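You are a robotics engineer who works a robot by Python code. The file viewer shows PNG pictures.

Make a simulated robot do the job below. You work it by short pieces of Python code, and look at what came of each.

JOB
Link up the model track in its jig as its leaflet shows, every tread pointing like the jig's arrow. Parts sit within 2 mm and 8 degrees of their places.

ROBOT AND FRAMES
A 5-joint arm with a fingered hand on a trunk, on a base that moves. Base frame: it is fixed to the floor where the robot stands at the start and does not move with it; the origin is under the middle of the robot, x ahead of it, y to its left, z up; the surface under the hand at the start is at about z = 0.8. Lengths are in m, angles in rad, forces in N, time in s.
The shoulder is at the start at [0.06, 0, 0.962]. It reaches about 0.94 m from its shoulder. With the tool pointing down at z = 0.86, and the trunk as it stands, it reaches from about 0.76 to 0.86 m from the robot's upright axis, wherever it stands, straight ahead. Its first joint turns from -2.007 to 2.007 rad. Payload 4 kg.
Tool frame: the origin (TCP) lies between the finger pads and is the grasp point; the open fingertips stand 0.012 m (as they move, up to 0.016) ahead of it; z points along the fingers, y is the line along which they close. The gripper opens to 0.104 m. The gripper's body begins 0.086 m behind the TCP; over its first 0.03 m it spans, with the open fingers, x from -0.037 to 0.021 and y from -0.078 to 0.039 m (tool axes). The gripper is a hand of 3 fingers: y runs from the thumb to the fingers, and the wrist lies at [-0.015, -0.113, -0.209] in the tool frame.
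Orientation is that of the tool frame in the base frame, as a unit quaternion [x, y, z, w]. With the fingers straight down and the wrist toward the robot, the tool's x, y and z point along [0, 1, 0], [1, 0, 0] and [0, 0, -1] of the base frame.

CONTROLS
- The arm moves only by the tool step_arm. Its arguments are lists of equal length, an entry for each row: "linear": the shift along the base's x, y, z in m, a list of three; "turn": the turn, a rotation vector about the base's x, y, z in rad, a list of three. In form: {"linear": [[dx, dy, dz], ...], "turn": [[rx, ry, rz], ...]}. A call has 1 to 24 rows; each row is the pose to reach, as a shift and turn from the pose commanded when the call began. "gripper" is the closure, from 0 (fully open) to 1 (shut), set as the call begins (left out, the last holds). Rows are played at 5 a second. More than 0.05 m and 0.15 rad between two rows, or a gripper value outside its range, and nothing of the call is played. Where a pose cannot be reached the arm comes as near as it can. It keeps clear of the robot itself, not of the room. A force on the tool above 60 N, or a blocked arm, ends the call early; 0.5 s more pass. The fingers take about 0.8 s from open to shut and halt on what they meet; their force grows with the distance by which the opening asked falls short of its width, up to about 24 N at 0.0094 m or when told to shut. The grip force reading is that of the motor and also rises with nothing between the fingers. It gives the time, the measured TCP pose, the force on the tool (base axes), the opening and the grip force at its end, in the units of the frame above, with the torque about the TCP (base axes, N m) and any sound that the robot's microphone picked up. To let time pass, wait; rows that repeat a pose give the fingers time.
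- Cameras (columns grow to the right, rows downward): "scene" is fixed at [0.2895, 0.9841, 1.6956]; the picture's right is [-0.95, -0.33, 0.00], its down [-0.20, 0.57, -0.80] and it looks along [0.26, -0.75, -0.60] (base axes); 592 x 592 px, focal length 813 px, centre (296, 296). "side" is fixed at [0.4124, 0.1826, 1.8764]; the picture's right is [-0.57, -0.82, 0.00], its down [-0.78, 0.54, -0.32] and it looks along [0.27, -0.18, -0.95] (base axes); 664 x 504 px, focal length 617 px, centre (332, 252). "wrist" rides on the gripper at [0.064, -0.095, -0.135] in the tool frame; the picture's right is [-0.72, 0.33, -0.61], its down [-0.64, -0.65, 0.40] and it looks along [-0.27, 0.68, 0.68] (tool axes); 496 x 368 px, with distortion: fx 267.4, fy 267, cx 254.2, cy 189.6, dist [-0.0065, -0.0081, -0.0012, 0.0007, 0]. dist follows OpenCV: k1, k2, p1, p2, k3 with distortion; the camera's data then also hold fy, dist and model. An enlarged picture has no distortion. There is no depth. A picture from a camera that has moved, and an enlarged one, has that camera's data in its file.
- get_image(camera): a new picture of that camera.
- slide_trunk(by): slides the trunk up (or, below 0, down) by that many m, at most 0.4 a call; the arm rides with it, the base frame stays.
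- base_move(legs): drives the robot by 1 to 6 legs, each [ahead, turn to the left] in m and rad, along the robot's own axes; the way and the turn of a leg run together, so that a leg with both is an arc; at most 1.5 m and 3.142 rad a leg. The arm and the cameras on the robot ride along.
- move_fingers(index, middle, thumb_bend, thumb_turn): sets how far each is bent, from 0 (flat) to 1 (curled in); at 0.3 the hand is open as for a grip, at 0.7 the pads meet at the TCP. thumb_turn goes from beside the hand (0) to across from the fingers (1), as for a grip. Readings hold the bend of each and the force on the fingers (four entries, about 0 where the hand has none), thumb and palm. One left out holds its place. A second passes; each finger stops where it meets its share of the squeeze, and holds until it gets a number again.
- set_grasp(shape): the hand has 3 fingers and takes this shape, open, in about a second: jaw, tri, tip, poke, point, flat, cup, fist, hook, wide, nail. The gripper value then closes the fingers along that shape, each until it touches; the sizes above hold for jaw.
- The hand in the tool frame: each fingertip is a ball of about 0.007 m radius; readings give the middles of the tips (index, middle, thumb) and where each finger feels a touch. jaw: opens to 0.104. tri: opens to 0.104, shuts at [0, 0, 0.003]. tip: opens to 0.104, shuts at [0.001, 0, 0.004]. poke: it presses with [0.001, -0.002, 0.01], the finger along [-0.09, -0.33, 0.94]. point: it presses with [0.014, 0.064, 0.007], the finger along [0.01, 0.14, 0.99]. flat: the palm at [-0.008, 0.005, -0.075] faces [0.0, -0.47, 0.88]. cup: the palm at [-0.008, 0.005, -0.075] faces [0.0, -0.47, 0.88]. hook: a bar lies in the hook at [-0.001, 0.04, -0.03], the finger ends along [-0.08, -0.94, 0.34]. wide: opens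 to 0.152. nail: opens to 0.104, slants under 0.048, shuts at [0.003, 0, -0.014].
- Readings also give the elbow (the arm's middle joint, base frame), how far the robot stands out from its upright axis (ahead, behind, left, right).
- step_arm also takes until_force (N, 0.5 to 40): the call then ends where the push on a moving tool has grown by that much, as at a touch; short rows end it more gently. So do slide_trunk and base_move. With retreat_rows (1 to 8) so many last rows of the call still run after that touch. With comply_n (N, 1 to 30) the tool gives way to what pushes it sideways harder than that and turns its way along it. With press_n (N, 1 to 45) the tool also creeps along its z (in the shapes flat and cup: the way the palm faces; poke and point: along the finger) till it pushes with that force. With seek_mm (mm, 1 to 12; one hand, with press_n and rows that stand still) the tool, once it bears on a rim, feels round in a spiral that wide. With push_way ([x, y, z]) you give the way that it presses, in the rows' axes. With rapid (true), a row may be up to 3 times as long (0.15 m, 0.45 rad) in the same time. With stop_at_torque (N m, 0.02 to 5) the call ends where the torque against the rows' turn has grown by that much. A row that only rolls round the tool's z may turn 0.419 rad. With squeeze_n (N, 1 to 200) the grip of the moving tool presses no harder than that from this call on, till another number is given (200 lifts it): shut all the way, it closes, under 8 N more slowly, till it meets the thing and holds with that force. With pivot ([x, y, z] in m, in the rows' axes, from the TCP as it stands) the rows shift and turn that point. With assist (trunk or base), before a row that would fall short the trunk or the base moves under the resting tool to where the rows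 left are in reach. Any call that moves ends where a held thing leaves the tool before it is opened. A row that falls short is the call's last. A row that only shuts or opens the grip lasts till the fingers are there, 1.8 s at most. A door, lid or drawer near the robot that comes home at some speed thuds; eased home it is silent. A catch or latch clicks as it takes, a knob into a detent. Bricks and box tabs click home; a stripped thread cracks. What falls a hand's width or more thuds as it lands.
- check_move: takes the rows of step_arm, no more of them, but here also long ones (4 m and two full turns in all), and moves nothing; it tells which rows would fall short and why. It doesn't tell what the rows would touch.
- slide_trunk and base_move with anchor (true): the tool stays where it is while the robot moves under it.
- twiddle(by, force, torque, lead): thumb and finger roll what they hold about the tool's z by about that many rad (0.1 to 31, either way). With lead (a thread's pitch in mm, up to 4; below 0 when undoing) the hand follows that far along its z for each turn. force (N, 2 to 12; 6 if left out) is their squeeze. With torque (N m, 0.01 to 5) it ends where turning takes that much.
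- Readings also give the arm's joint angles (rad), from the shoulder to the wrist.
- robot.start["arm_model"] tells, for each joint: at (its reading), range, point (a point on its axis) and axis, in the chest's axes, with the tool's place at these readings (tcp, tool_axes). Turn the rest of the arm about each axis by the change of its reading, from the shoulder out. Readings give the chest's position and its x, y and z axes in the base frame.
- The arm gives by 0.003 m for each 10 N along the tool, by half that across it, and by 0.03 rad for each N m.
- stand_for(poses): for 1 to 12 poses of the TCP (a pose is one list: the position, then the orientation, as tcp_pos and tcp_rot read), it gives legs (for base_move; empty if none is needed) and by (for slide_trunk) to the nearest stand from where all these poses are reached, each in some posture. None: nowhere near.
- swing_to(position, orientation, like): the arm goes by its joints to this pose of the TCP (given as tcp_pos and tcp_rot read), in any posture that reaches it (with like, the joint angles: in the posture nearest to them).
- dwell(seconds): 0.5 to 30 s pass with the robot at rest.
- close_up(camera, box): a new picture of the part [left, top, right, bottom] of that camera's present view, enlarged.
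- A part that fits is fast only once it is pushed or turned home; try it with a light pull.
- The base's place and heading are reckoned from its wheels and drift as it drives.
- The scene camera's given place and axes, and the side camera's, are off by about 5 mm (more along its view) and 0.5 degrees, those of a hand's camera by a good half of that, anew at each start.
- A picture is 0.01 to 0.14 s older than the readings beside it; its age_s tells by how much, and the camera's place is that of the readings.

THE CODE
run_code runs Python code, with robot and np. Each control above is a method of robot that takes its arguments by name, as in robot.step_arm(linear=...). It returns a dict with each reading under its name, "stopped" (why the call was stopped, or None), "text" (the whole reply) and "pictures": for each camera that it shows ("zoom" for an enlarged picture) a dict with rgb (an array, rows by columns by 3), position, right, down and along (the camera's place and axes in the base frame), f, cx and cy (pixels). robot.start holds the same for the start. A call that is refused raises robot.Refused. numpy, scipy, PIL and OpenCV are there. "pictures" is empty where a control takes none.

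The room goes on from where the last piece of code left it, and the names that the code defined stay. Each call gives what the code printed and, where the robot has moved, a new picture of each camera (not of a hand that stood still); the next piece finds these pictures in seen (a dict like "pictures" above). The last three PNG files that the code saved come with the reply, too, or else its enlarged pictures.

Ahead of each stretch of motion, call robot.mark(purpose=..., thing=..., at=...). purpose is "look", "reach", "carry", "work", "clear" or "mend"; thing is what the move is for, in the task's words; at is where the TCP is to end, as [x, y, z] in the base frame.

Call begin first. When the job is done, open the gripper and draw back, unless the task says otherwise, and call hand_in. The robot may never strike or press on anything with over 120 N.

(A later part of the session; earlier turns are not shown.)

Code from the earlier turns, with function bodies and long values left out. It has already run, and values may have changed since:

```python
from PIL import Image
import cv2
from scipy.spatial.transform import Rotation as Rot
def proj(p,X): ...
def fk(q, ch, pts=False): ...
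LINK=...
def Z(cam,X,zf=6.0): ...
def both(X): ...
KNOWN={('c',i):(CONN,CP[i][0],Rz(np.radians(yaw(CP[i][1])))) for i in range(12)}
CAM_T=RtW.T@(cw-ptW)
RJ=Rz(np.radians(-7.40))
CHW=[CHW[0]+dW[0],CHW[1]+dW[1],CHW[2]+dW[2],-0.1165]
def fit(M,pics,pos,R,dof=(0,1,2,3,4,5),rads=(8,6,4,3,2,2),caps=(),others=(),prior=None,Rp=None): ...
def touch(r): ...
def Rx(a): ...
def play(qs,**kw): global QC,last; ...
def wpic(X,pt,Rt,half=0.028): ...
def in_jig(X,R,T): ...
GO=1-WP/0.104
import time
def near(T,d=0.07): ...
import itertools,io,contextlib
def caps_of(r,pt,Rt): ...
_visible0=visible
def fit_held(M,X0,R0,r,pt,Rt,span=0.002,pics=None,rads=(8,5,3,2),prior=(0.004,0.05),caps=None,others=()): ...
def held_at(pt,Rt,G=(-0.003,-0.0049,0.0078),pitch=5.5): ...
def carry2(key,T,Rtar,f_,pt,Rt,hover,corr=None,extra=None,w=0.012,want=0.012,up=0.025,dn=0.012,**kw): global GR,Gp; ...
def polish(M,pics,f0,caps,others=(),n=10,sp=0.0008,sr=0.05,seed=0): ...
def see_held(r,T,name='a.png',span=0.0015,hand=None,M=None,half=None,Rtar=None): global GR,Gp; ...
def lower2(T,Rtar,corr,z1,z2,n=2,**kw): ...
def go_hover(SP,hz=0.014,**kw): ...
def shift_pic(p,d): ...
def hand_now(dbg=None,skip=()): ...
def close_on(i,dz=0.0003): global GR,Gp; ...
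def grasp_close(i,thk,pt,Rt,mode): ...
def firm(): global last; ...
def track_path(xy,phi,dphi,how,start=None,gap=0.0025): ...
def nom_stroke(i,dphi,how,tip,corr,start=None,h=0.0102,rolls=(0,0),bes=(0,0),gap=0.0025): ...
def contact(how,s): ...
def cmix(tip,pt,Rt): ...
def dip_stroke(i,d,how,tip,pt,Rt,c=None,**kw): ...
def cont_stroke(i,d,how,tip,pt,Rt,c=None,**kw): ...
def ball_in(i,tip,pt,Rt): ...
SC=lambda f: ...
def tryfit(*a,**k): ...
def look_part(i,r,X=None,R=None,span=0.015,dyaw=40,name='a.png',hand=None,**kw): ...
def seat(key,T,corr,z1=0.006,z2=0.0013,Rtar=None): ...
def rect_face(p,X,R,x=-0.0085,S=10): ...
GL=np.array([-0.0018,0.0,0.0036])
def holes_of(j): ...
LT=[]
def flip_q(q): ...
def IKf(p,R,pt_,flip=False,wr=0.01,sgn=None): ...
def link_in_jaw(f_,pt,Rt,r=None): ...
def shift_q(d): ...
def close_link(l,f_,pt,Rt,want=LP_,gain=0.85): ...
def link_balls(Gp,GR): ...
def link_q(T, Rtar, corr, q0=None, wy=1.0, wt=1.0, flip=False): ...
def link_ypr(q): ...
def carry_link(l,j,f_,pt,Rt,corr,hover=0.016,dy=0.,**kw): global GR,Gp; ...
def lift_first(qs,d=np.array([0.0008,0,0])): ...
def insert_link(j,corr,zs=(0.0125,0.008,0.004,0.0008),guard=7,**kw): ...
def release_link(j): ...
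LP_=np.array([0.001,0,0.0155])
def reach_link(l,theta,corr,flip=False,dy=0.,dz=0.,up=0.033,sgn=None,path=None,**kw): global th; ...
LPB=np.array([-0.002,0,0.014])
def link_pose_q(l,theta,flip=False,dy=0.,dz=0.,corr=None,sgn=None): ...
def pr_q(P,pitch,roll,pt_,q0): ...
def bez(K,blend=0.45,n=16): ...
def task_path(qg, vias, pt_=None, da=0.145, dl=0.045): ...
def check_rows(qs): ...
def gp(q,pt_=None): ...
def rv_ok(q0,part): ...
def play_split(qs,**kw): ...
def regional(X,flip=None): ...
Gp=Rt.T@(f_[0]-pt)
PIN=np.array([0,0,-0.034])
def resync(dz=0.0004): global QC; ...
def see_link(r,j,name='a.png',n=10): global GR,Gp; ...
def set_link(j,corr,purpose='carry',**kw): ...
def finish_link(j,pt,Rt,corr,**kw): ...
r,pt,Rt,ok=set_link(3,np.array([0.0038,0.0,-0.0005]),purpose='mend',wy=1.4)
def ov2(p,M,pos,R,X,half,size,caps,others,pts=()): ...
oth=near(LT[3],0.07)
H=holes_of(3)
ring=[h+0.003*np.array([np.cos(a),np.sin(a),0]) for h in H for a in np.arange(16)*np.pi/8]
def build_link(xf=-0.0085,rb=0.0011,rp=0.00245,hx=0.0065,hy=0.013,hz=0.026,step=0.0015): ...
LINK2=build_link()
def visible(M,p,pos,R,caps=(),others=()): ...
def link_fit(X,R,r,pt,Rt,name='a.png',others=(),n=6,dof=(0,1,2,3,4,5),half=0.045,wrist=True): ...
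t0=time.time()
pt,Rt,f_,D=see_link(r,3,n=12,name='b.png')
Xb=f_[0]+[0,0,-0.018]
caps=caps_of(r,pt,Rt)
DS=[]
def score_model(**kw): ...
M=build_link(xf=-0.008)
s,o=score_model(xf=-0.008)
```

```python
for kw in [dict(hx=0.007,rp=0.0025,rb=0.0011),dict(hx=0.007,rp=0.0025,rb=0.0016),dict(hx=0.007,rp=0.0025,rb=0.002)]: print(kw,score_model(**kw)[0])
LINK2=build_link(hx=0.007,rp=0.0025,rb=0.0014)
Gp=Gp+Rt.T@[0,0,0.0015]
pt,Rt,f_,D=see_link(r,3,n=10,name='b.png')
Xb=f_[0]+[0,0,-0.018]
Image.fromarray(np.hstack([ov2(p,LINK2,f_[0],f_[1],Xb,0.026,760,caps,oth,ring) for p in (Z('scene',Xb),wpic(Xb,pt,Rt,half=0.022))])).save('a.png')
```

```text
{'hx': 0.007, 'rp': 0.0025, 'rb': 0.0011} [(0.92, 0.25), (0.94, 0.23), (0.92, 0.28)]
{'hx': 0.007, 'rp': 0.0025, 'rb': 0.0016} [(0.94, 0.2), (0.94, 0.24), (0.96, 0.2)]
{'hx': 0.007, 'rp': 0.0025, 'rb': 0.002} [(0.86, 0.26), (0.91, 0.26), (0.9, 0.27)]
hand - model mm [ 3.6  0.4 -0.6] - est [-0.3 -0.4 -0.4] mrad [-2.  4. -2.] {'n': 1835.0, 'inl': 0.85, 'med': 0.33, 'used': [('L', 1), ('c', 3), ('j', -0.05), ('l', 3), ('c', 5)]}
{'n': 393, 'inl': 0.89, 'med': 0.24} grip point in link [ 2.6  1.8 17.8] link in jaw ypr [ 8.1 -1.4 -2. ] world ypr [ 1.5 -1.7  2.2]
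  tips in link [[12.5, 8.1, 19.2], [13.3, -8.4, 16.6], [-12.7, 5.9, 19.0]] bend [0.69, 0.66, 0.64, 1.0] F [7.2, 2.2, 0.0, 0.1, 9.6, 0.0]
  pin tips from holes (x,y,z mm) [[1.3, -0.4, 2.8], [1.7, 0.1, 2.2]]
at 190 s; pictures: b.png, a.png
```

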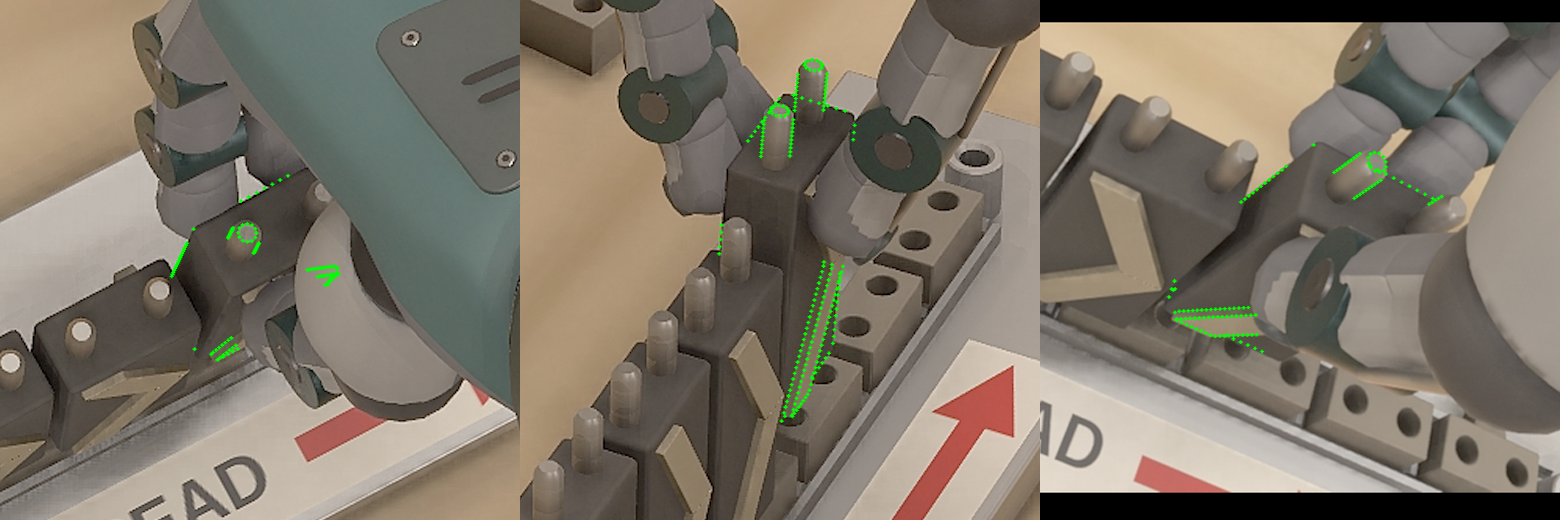

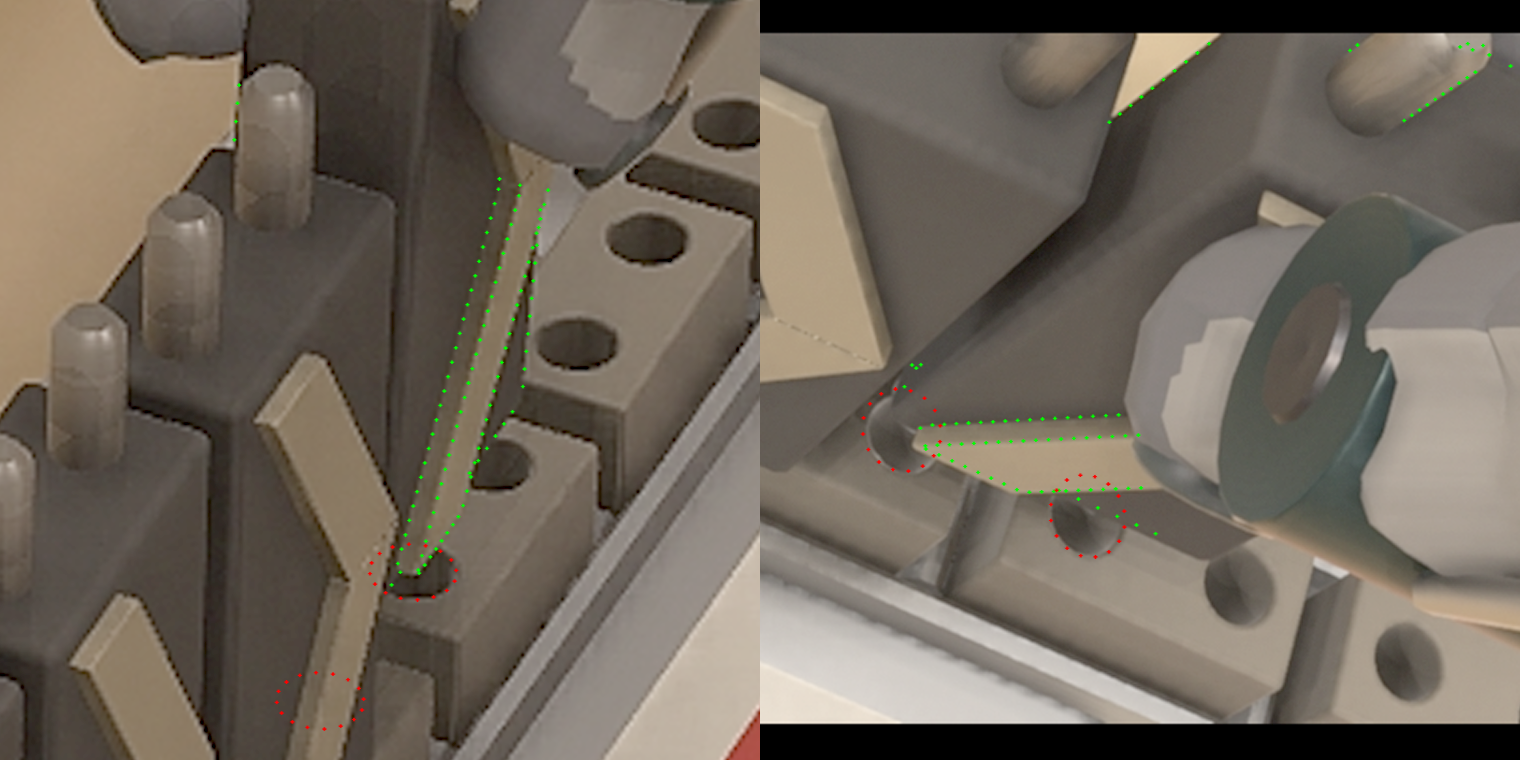

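```python
LINK2=build_link(hx=0.007,rp=0.0025,rb=0.0015)
r,pt,Rt,ok=set_link(3,np.array([0.0037,0.0003,-0.0005]),purpose='mend',wy=1.3)
```

```text
ypr [1.  0.2 2.6]
t 191.1 rows 2 meas-cmd mm [1.7 0.1 0.8] mrad [ 2.  2. -2.] F [-0.2, 0.3, -0.3] fing [7.3, 2.3, 0.1, 0.0, 9.6, 0.1]
hand - model mm [ 3.5  0.1 -0.1] - est [-0.6 -0.4 -0.5] mrad [-2.  3. -3.] {'n': 1762.0, 'inl': 0.84, 'med': 0.33, 'used': [('L', 1), ('c', 3), ('j', -0.05), ('c', 5), ('l', 3)]}
{'n': 407, 'inl': 0.97, 'med': 0.14} grip point in link [ 2.9  1.6 17.7] link in jaw ypr [ 7.9 -1.3 -1.6] world ypr [0.6 0.5 2.9]
  tips in link [[12.8, 7.9, 19.1], [13.6, -8.7, 16.6], [-12.4, 5.6, 18.8]] bend [0.69, 0.66, 0.64, 1.0] F [7.3, 2.3, 0.1, 0.0, 9.6, 0.1]
  pin tips from holes (x,y,z mm) [[-0.9, 0.2, 3.5], [-0.6, 0.7, 2.7]]
in-hand change 0.8
corr now [ 3.5  0.1 -0.2]
ypr [1.1 0.3 2.8]
t 192.3 rows 4 meas-cmd mm [1.8 0.5 0.2] mrad [-4.  1.  4.] F [0.5, -0.3, 0.1] fing [7.7, 2.0, 0.0, 0.1, 9.6, 0.0]
touch [[0.0063, 0.0036, 0.0034], [-0.0122, 0.0066, 0.0038], [0.0004, -0.0116, 0.0027]]
hand - model mm [4.1 0.3 0.6] - est [-0.2 -0.2  0.6] mrad [-4.  3.  2.] {'n': 1979.0, 'inl': 0.8, 'med': 0.37, 'used': [('L', 1), ('j', -0.1), ('l', 3), ('c', 5), ('j', 0.1)]}
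{'n': 388, 'inl': 0.94, 'med': 0.16} grip point in link [ 3.   1.3 17.7] link in jaw ypr [ 6.4 -1.4 -1.6] world ypr [-0.3  0.4  2.5]
  tips in link [[12.7, 7.9, 19.1], [14.0, -8.6, 16.6], [-12.4, 5.0, 18.8]] bend [0.68, 0.66, 0.64, 1.0] F [7.7, 2.0, 0.0, 0.1, 9.6, 0.0]
  pin tips from holes (x,y,z mm) [[0.4, 0.2, -9.0], [0.4, 0.7, -9.7]]
t 193.6 rows 1 meas-cmd mm [1.6 0.1 0.2] mrad [-4.  1.  1.] F [-0.7, 0.1, -0.2] fing [0.0, 0.0, 0.0, 0.0, 0.0, 0.0]
hand - model mm [ 4.  -0.1  0.5] - est [-0.2 -0.2  0.5] mrad [-5.  3.  1.] {'n': 1971.0, 'inl': 0.8, 'med': 0.37, 'used': [('L', 1), ('j', -0.1), ('l', 3), ('c', 5), ('j', 0.1)]}
{'n': 666, 'inl': 0.94, 'med': 0.17} off target (jig axes) mm [ 0.27 -0.05  0.17] ypr [-0.5 -0.  -0.1]
at 194 s; pictures: scene, wrist, side, b.png, c.png, a.png
```

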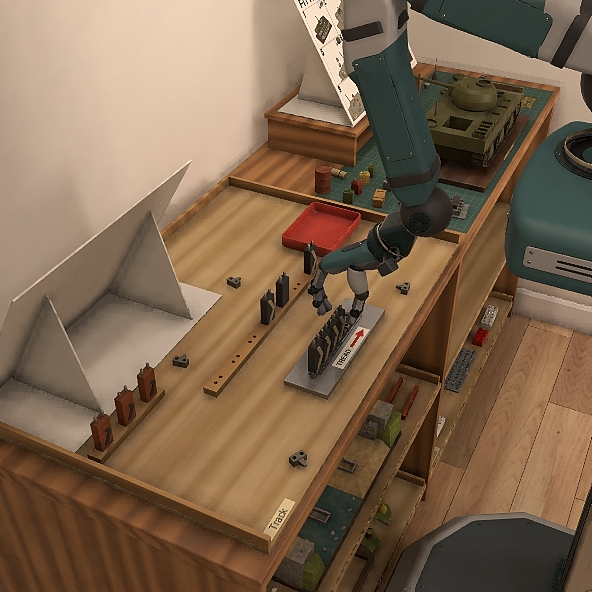

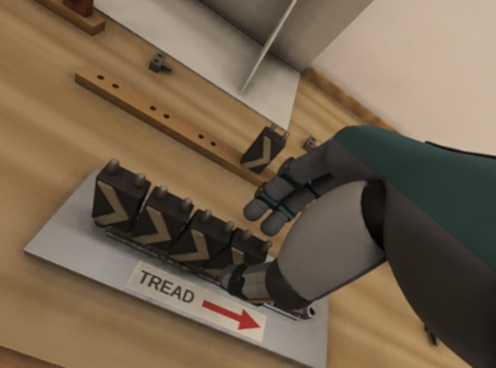

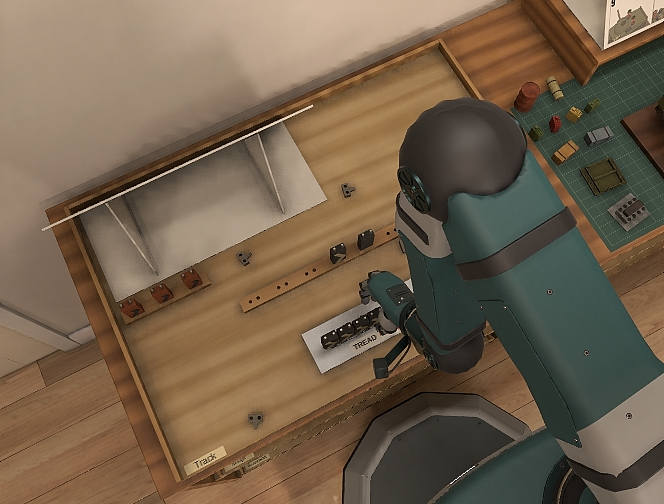

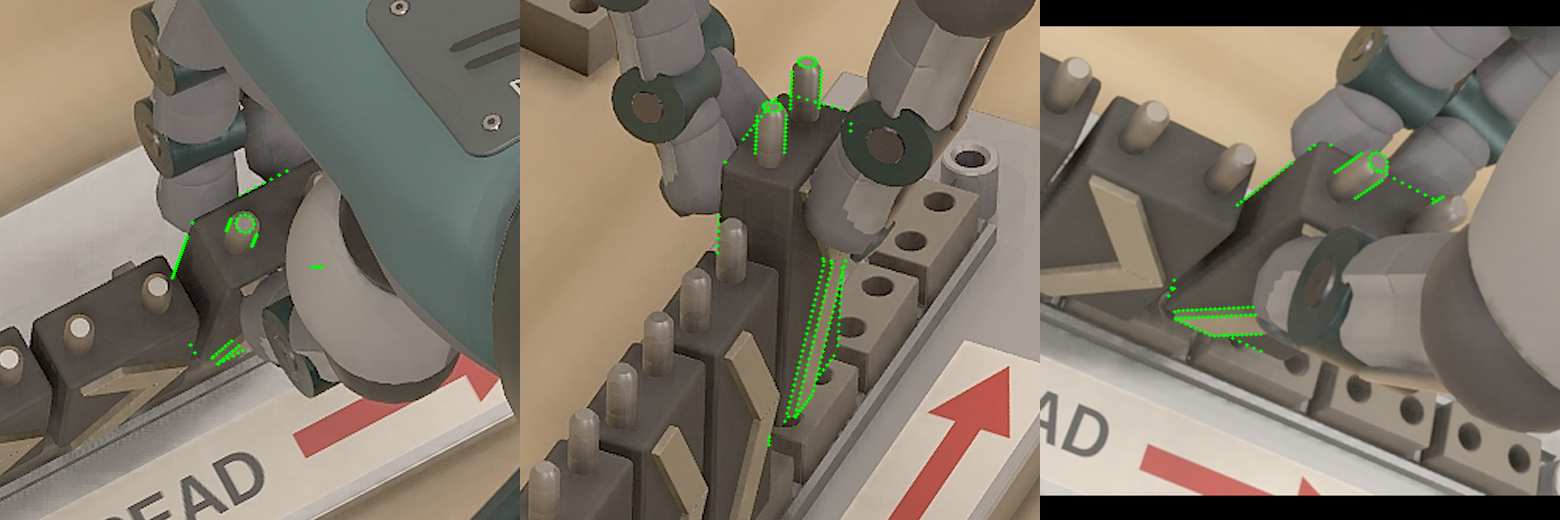

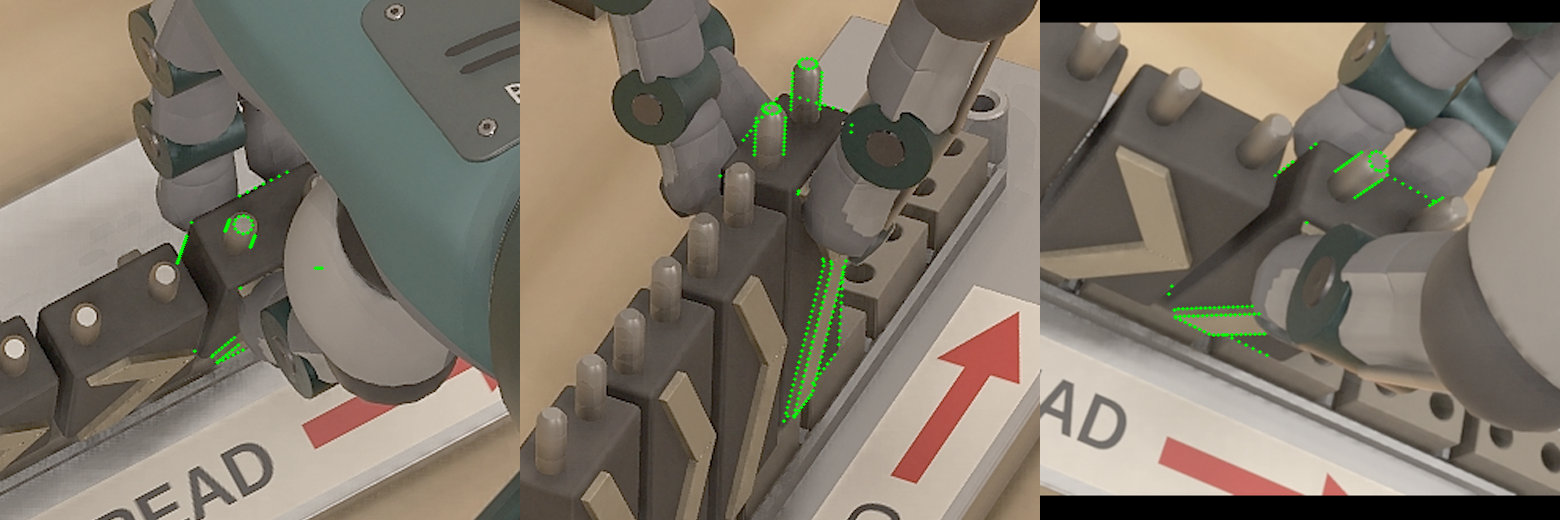

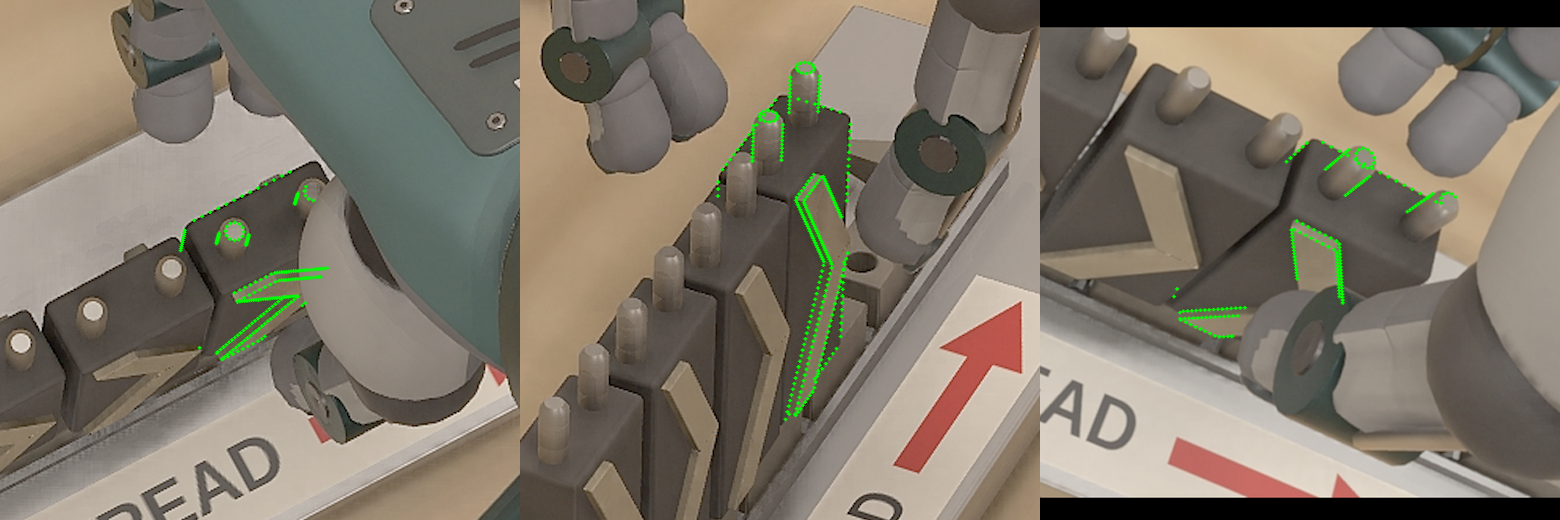

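```python
WANT=np.array([0.0012,0.0003,0.0155])
r,pt,Rt,f_=reach_link(3,0.5,np.array([0.0032,-0.0002,-0.001]),up=0.038)
g=f_[1].T@(pt+Rt@GL-f_[0])
if f_[2]['inl']>0.7 and np.linalg.norm(g-WANT)<0.0035: r,pt,Rt,f_=close_link(3,f_,pt,Rt,want=WANT)
```

```text
skew 4.6 ik 0.0 0.01 [-0.08  1.14  2.03 -0.71  0.01]
transit (0.92, 0.3, 0.75) mid clearance 9.4 rows 8
clearance [(('L', 3), 4.7, 2), (('l', 3), 5.1, 6), (('L', 2), 8.6, 2), (('l', 4), 29.8, 6), (('L', 1), 33.6, 2), ('rack', 36.9, 8)] of 8
t 195.7 rows 8 meas-cmd mm [-0.3 -0.1 -0.6] mrad [ 2. -0. -3.] F [0.7, 0.4, 0.4] fing [0.1, 0.0, 0.1, 0.1, 0.0, 0.0]
hand - model mm [ 2.3 -0.  -0.7] - est [ 0.1 -0.3 -0. ] mrad [-1.  3. -2.] {'n': 374.0, 'inl': 0.94, 'med': 0.3, 'used': [('l', 3), ('c', 5)]}
{'n': 680, 'inl': 0.93, 'med': 0.18} grip point in link [ 0.2  0.4 15.8] link in jaw ypr [-4.6 -0.1  0.1] world ypr [-0.1  0.   0. ]
  tips in link [[23.9, 10.1, 17.1], [25.2, -6.3, 16.1], [-25.0, 0.5, 15.6]] bend [0.56, 0.57, 0.57, 1.0] F [0.1, 0.0, 0.1, 0.1, 0.0, 0.0]
t 197.2 rows 2 meas-cmd mm [ 0.2  0.7 -0.1] mrad [ 2. -0. -2.] F [-0.3, 1.3, 0.6] fing [7.8, 2.3, 0.1, 0.1, 9.8, 0.0]
touch [[0.0056, 0.0059, 0.004], [-0.0107, 0.0065, 0.0029], [0.0, -0.0098, 0.0032]]
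0.0103 10.2
hand - model mm [ 2.2  0.4 -0.3] - est [-0.6 -0.2  0.2] mrad [-1. -0. -3.] {'n': 236.0, 'inl': 0.96, 'med': 0.2, 'used': [('c', 5)]}
{'n': 484, 'inl': 0.92, 'med': 0.18} grip point in link [ 2.2  0.8 15.7] link in jaw ypr [ 0.2 -1.5 -0.3] world ypr [ 4.6 -1.5 -0.3]
  tips in link [[11.7, 8.0, 14.2], [14.3, -8.2, 15.8], [-12.4, 3.0, 15.8]] bend [0.67, 0.67, 0.65, 1.0] F [7.8, 2.3, 0.1, 0.1, 9.8, 0.0]
at 197 s; pictures: scene, wrist, side, a.png, b.png
```

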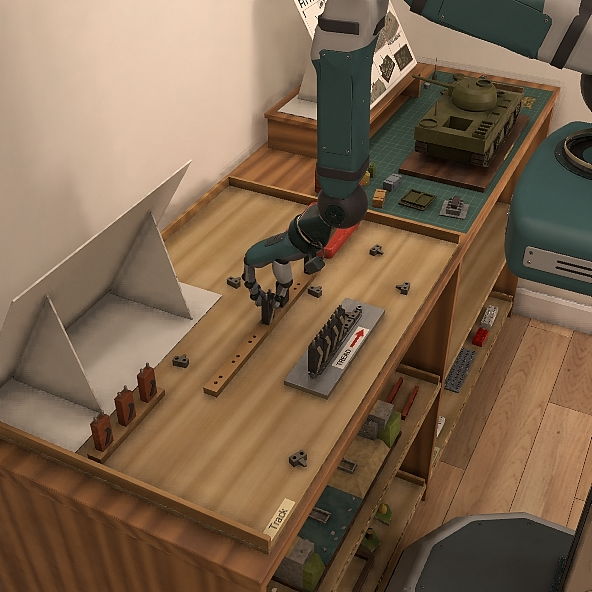

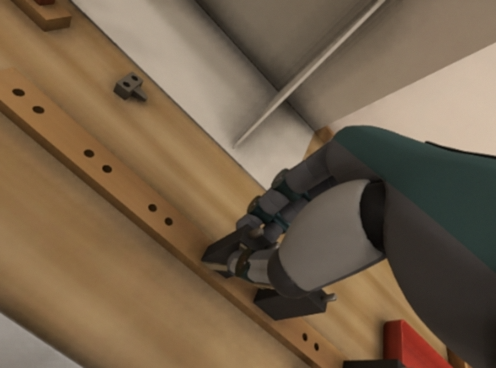

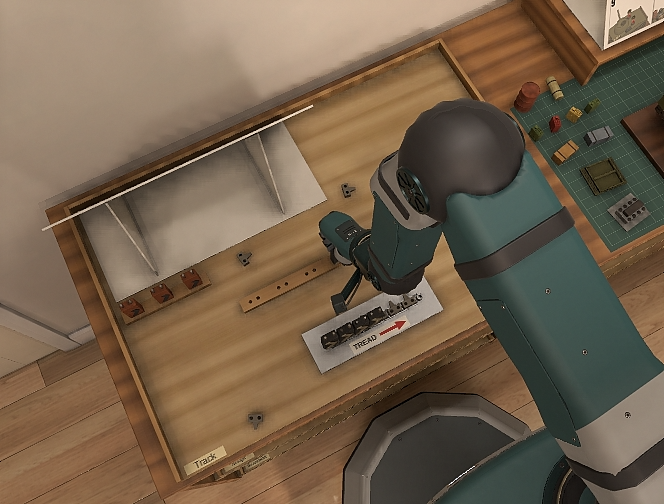

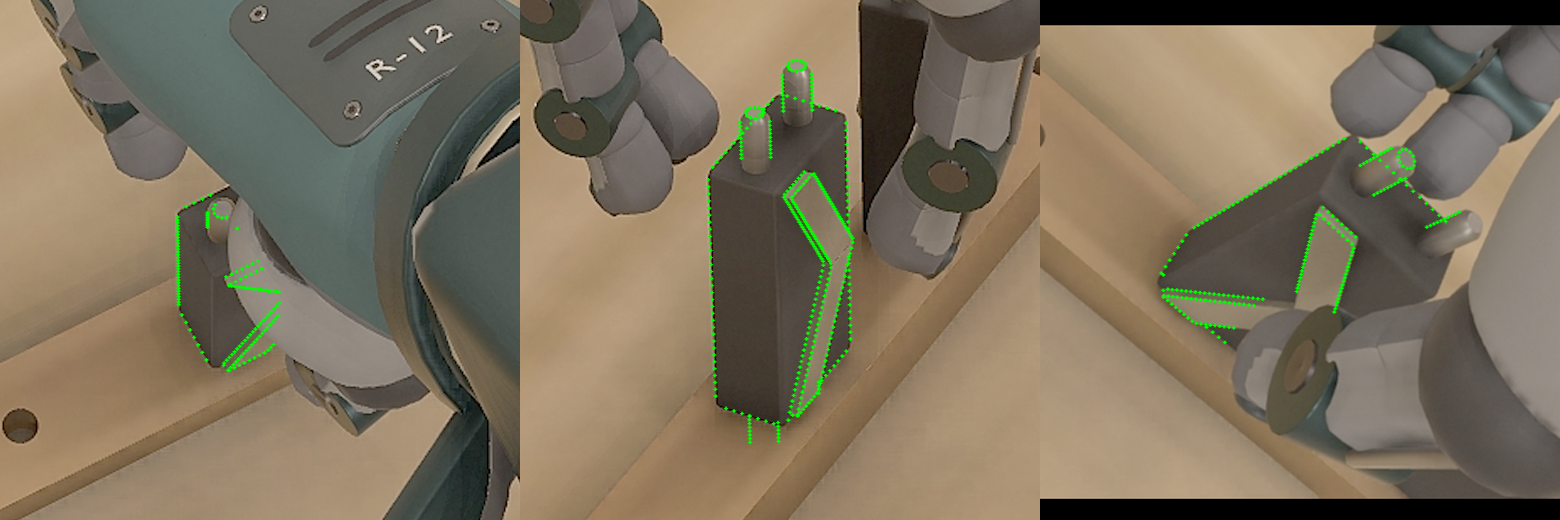

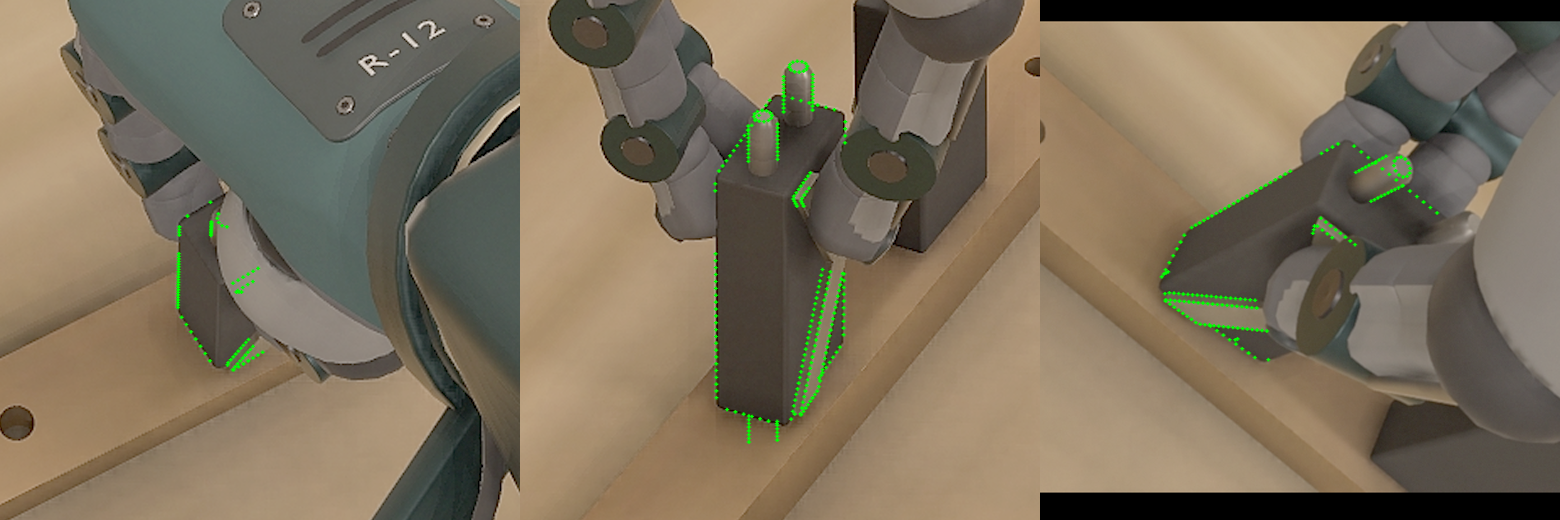

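```python
qs,res=carry_link(3,4,f_,pt,Rt,np.array([0.0033,0.0002,-0.0005]),dy=-0.0035)
if res[0][1][0]>0.0025:
    qs=lift_first(qs,np.array([0.0005,0,0]));robot.mark(purpose='carry',thing='link',at=(fk(qs[-1],CHW)[0]-[0,0,0.016]).tolist())
    r=play(qs);touch(r);pt,Rt,f_,D=see_link(r,4,n=6)
```

```text
link ypr at place [0.3 0.  0.4] [-0.02  1.08  2.42 -1.02  0.03]
transit (0.905, 0.15, 0.7) mid clearance 5.8 rows 7
clearance [(('L', 3), 3.1, 5), (('p', 3), 5.7, 7), (('p', 4), 5.7, 7), ('table', 10.1, 1), (('p', 5), 17.4, 7), ('jig', 17.5, 7)] of 7
t 199.2 rows 8 meas-cmd mm [ 1.   0.2 -0. ] mrad [2. 1. 0.] F [0.3, -0.2, -1.1] fing [7.0, 2.8, 0.0, 0.0, 9.9, 0.0]
touch [[0.0059, 0.0065, 0.0038], [-0.0108, 0.0061, 0.0034], [0.0002, -0.0103, 0.0033]]
hand - model mm [4.3 1.1 0.1] - est [0.6 0.1 0.2] mrad [-1.  3.  0.] {'n': 1965.0, 'inl': 0.78, 'med': 0.36, 'used': [('L', 2), ('c', 3), ('j', 0.1), ('j', -0.05), ('c', 5)]}
{'n': 463, 'inl': 0.83, 'med': 0.3} grip point in link [ 3.2 -0.4 14.4] link in jaw ypr [ 0.7 -0.6 -0.6] world ypr [0.9 1.  0. ]
  tips in link [[12.8, 6.7, 13.0], [13.7, -10.0, 13.4], [-11.4, 1.9, 14.2]] bend [0.67, 0.67, 0.65, 1.0] F [7.0, 2.8, 0.0, 0.0, 9.9, 0.0]
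  pin tips from holes (x,y,z mm) [[-1.1, -1.7, 7.1], [-1.1, -1.6, 7.2]]
at 199 s; pictures: scene, wrist, side, a.png
```

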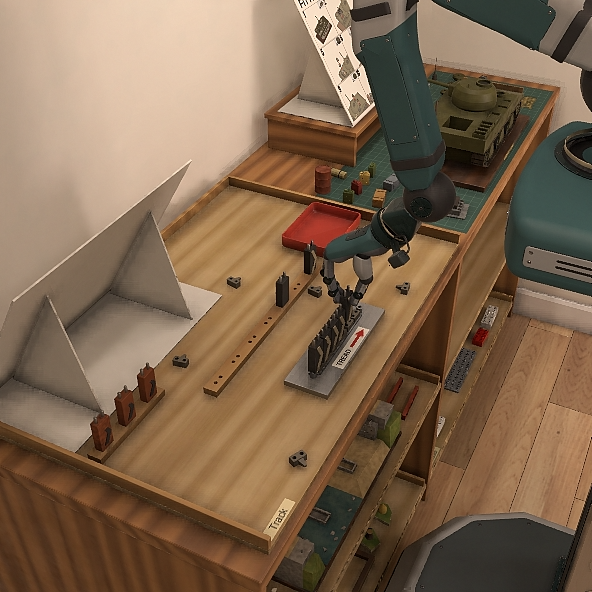

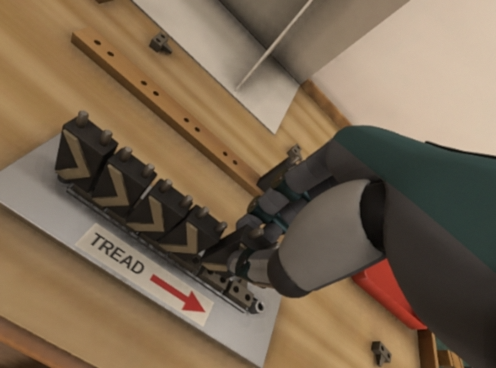

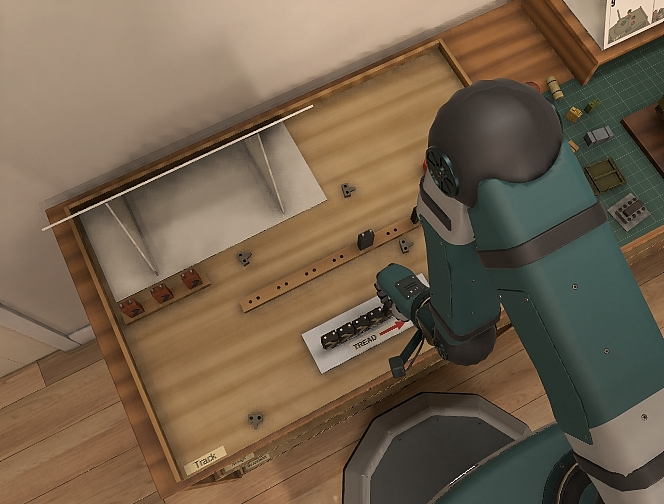

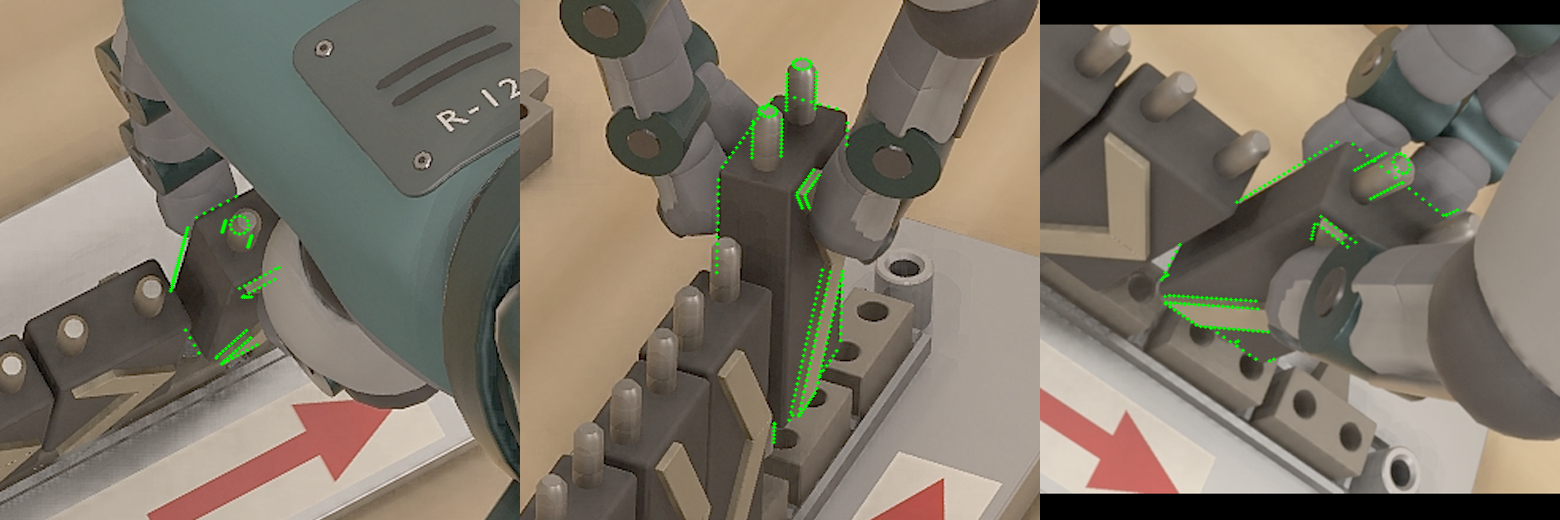

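```python
def link_fit(X,R,r,pt,Rt,name='a.png',others=(),n=6,dof=(0,1,2,3,4,5),half=0.045,wrist=True):
    caps=caps_of(r,pt,Rt);pics=both(X)+([wpic(X,pt,Rt,half=0.042)] if wrist else []);best=None;others=[(LINK2 if o[0] is LINK else o[0],o[1],o[2]) for o in others]
    ray=X-(pt+Rt@CAM_T);ray/=np.linalg.norm(ray);ray2=X-pics[1]['position'];ray2/=np.linalg.norm(ray2)
    def go(X0,R0,rads):
        nonlocal best
        f_=tryfit(LINK2,pics,X0,R0,dof,rads,caps=caps,others=others,prior=(0.005,0.15))
        if best is None or SC(f_)>SC(best): best=f_
    go(X,R,(8,5,3,2));go(X,R,(4,3,2))
    if best[2]['inl']<0.93:
        for j in range(3):
            for s in (1,-1): go(X+s*0.0015*RJ[:,j],R,(5,3,2))
    for it in range(2):
        b=best
        for o in (ray*0.002,-ray*0.002,ray2*0.0015,-ray2*0.0015): go(b[0]+o,b[1],(3,2,2))
        if best[2]['inl']>0.92: break
    g=np.random.default_rng(0)
    for k in range(n):
        if best[2]['inl']>0.94: break
        go(best[0]+g.normal(size=3)*0.0006,Rot.from_rotvec(g.normal(size=3)*[0.025,0.025,0.05]).as_matrix()@best[1],(5,3,2,2))
    if name: Image.fromarray(np.hstack([ov2(p,LINK2,best[0],best[1],best[0],half,520,caps,others) for p in pics])).save(name)
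    return best
pt,Rt,f_,D=see_link(r,4,n=6)
f2=link_fit(f_[0],f_[1],r,pt,Rt,name='b.png',others=near(LT[4],0.07),wrist=False);link_in_jaw(f2,pt,Rt);print((f2[0]-f_[0])@RJ*1000)
```

```text
hand - model mm [4.3 1.1 0.1] - est [0.5 0.1 0.2] mrad [-1.  3.  0.] {'n': 1973.0, 'inl': 0.79, 'med': 0.36, 'used': [('L', 2), ('c', 3), ('j', 0.1), ('j', -0.05), ('c', 5)]}
{'n': 468, 'inl': 0.88, 'med': 0.32} grip point in link [ 3.2 -0.5 14.3] link in jaw ypr [ 0.9 -0.5 -0.3] world ypr [1.  1.1 0.4]
  tips in link [[12.9, 6.6, 13.0], [13.7, -10.1, 13.5], [-11.4, 1.9, 14.2]] bend [0.67, 0.67, 0.65, 1.0] F [7.0, 2.8, 0.0, 0.0, 9.9, 0.0]
  pin tips from holes (x,y,z mm) [[-1.2, -1.3, 7.2], [-1.2, -1.2, 7.2]]
{'n': 340, 'inl': 0.89, 'med': 0.23} grip point in link [ 3.4 -1.1 13.9] link in jaw ypr [ 1.  -0.5  0.1] world ypr [1.1 1.2 0.7]
[-0.2238  0.6679  0.4343]
at 199 s; pictures: a.png, b.png
```

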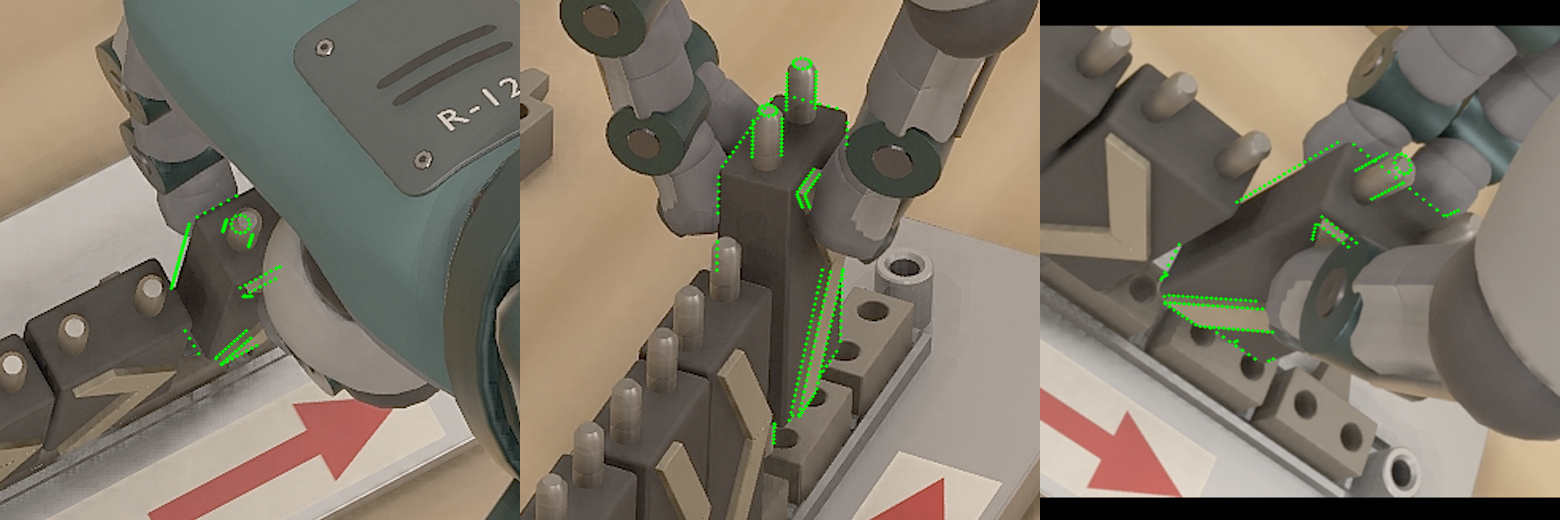

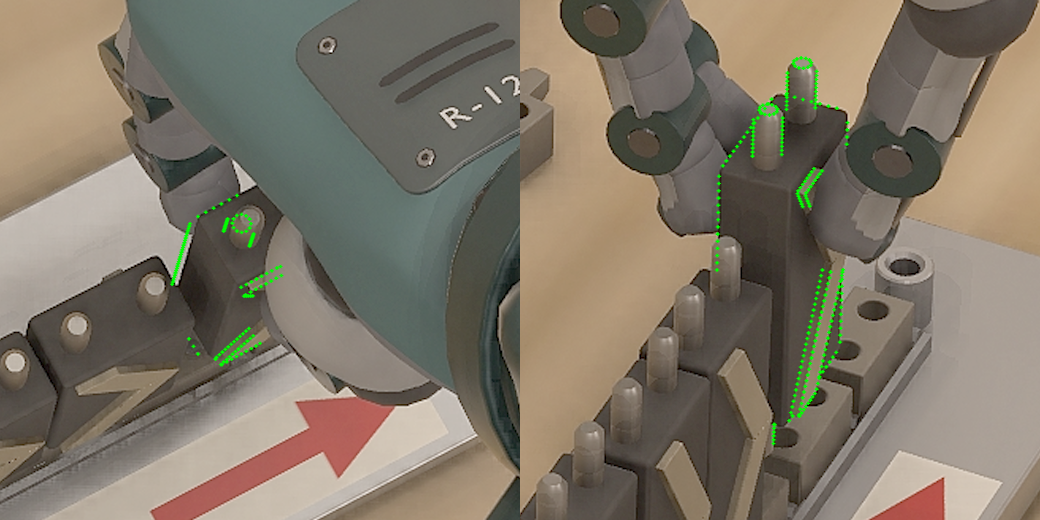

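```python
caps=caps_of(r,pt,Rt);X=f_[0];pics=both(X)+[wpic(X,pt,Rt,half=0.042)];oth=[(LINK2 if o[0] is LINK else o[0],o[1],o[2]) for o in near(LT[4],0.07)]
ray=X-pics[1]['position'];ray/=np.linalg.norm(ray);print(ray,(X-pics[2]['position'])/np.linalg.norm(X-pics[2]['position']));outs=[]
for t in (0,0.001,0.002,0.003,0.004):
    f2=fit(LINK2,pics,X+ray*t,f_[1]@Rx(-0.005),rads=(3,2,2),caps=caps,others=oth,prior=(0.005,0.15));outs.append(f2);print(t,round(SC(f2),1),end=' ');link_in_jaw(f2,pt,Rt)
f2=max(outs,key=SC)
Image.fromarray(np.hstack([ov2(p,LINK2,f2[0],f2[1],f2[0],0.03,640,caps,oth) for p in pics[:2]])).save('a.png')
```

```text
[ 0.2013 -0.7644 -0.6125] [ 0.4455 -0.4044 -0.7987]
0 40.3 {'n': 495, 'inl': 0.77, 'med': 0.32} grip point in link [ 2.8  0.5 15. ] link in jaw ypr [ 0.8 -0.5  0.2] world ypr [1.  1.2 0.9]
0.001 39.1 {'n': 491, 'inl': 0.78, 'med': 0.35} grip point in link [ 2.8  0.5 15. ] link in jaw ypr [ 0.9 -0.5  0.3] world ypr [1.  1.2 0.9]
0.002 36.6 {'n': 492, 'inl': 0.77, 'med': 0.36} grip point in link [ 2.8  0.5 15. ] link in jaw ypr [ 0.9 -0.5  0.3] world ypr [1.1 1.2 0.9]
0.003 39.1 {'n': 491, 'inl': 0.78, 'med': 0.35} grip point in link [ 2.8  0.5 15. ] link in jaw ypr [ 0.9 -0.5  0.3] world ypr [1.1 1.2 0.9]
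0.004 36.3 {'n': 403, 'inl': 0.79, 'med': 0.34} grip point in link [ 2.2  2.2 16.3] link in jaw ypr [ 0.9 -0.5 -0.3] world ypr [1.  1.1 0.4]
at 199 s; pictures: a.png
```

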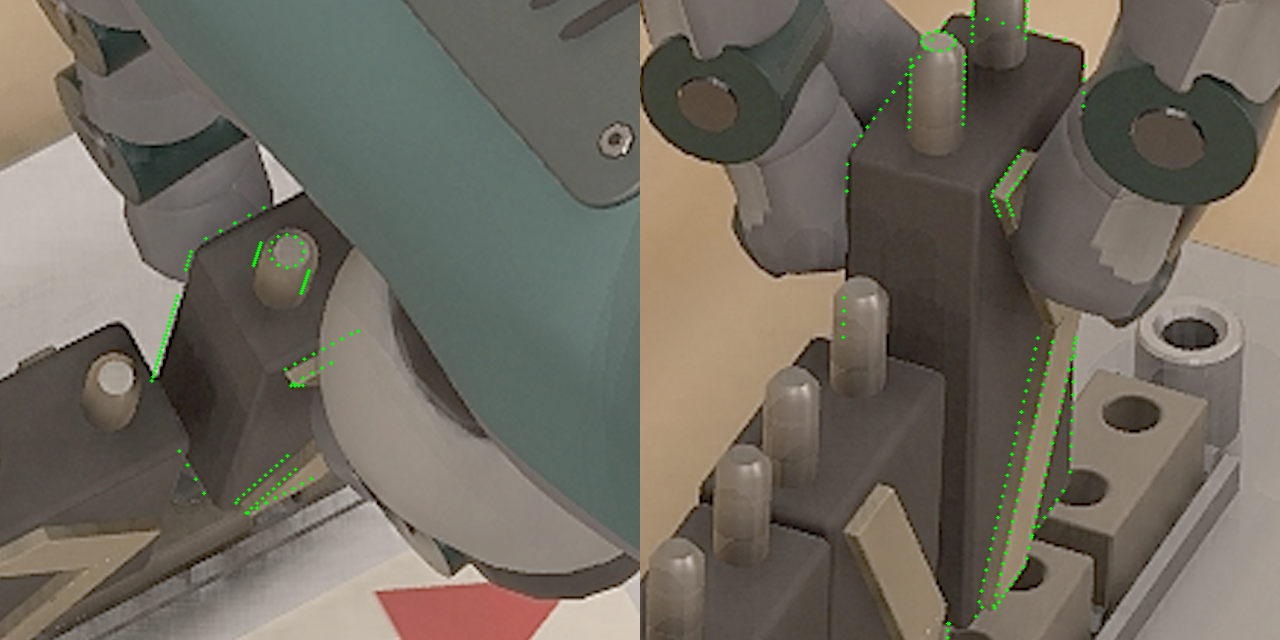

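```python
import time
print(GL,LP_,LPB,WANT,PIN,GO)
for k in KNOWN: print(k,np.round(KNOWN[k][1],4))
p=robot.get_image(camera='wrist')['pictures']
Image.fromarray(p['wrist']['rgb']).resize((992,736)).save('a.png')
Image.fromarray(robot.get_image(camera='scene')['pictures']['scene']['rgb']).resize((1184,1184)).save('b.png')
Image.fromarray(robot.get_image(camera='side')['pictures']['side']['rgb']).resize((1328,1008)).save('c.png')
```

```text
[-0.0018  0.      0.0036] [0.001  0.     0.0155] [-0.002  0.     0.014] [0.0012 0.0003 0.0155] [ 0.     0.    -0.034] 0.673076923076923
('c', 0) [ 0.6423 -0.135   0.8201]
('c', 2) [ 0.4903 -0.1986  0.8201]
('c', 3) [ 0.5734 -0.3009  0.8201]
('c', 4) [ 0.7916 -0.1127  0.8202]
('c', 5) [0.7882 0.1167 0.8202]
('c', 11) [0.5423 0.2473 0.8202]
('l', 4) [ 0.683  -0.0769  0.8522]
('l', 6) [ 0.6688 -0.1859  0.8524]
('p', 2) [0.563  0.0083 0.832 ]
('p', 0) [0.5702 0.0639 0.8321]
('p', 1) [0.5669 0.0361 0.832 ]
('p', 3) [ 0.5592 -0.0199  0.832 ]
('p', 4) [ 0.5558 -0.0478  0.8319]
('p', 5) [ 0.5523 -0.0754  0.8318]
('L', 0) [0.5725 0.0775 0.8644]
('L', 1) [0.5685 0.0493 0.8644]
('L', 2) [0.5641 0.0216 0.8643]
('L', 3) [ 0.5616 -0.0059  0.8643]
at 199 s; pictures: a.png, b.png, c.png
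```

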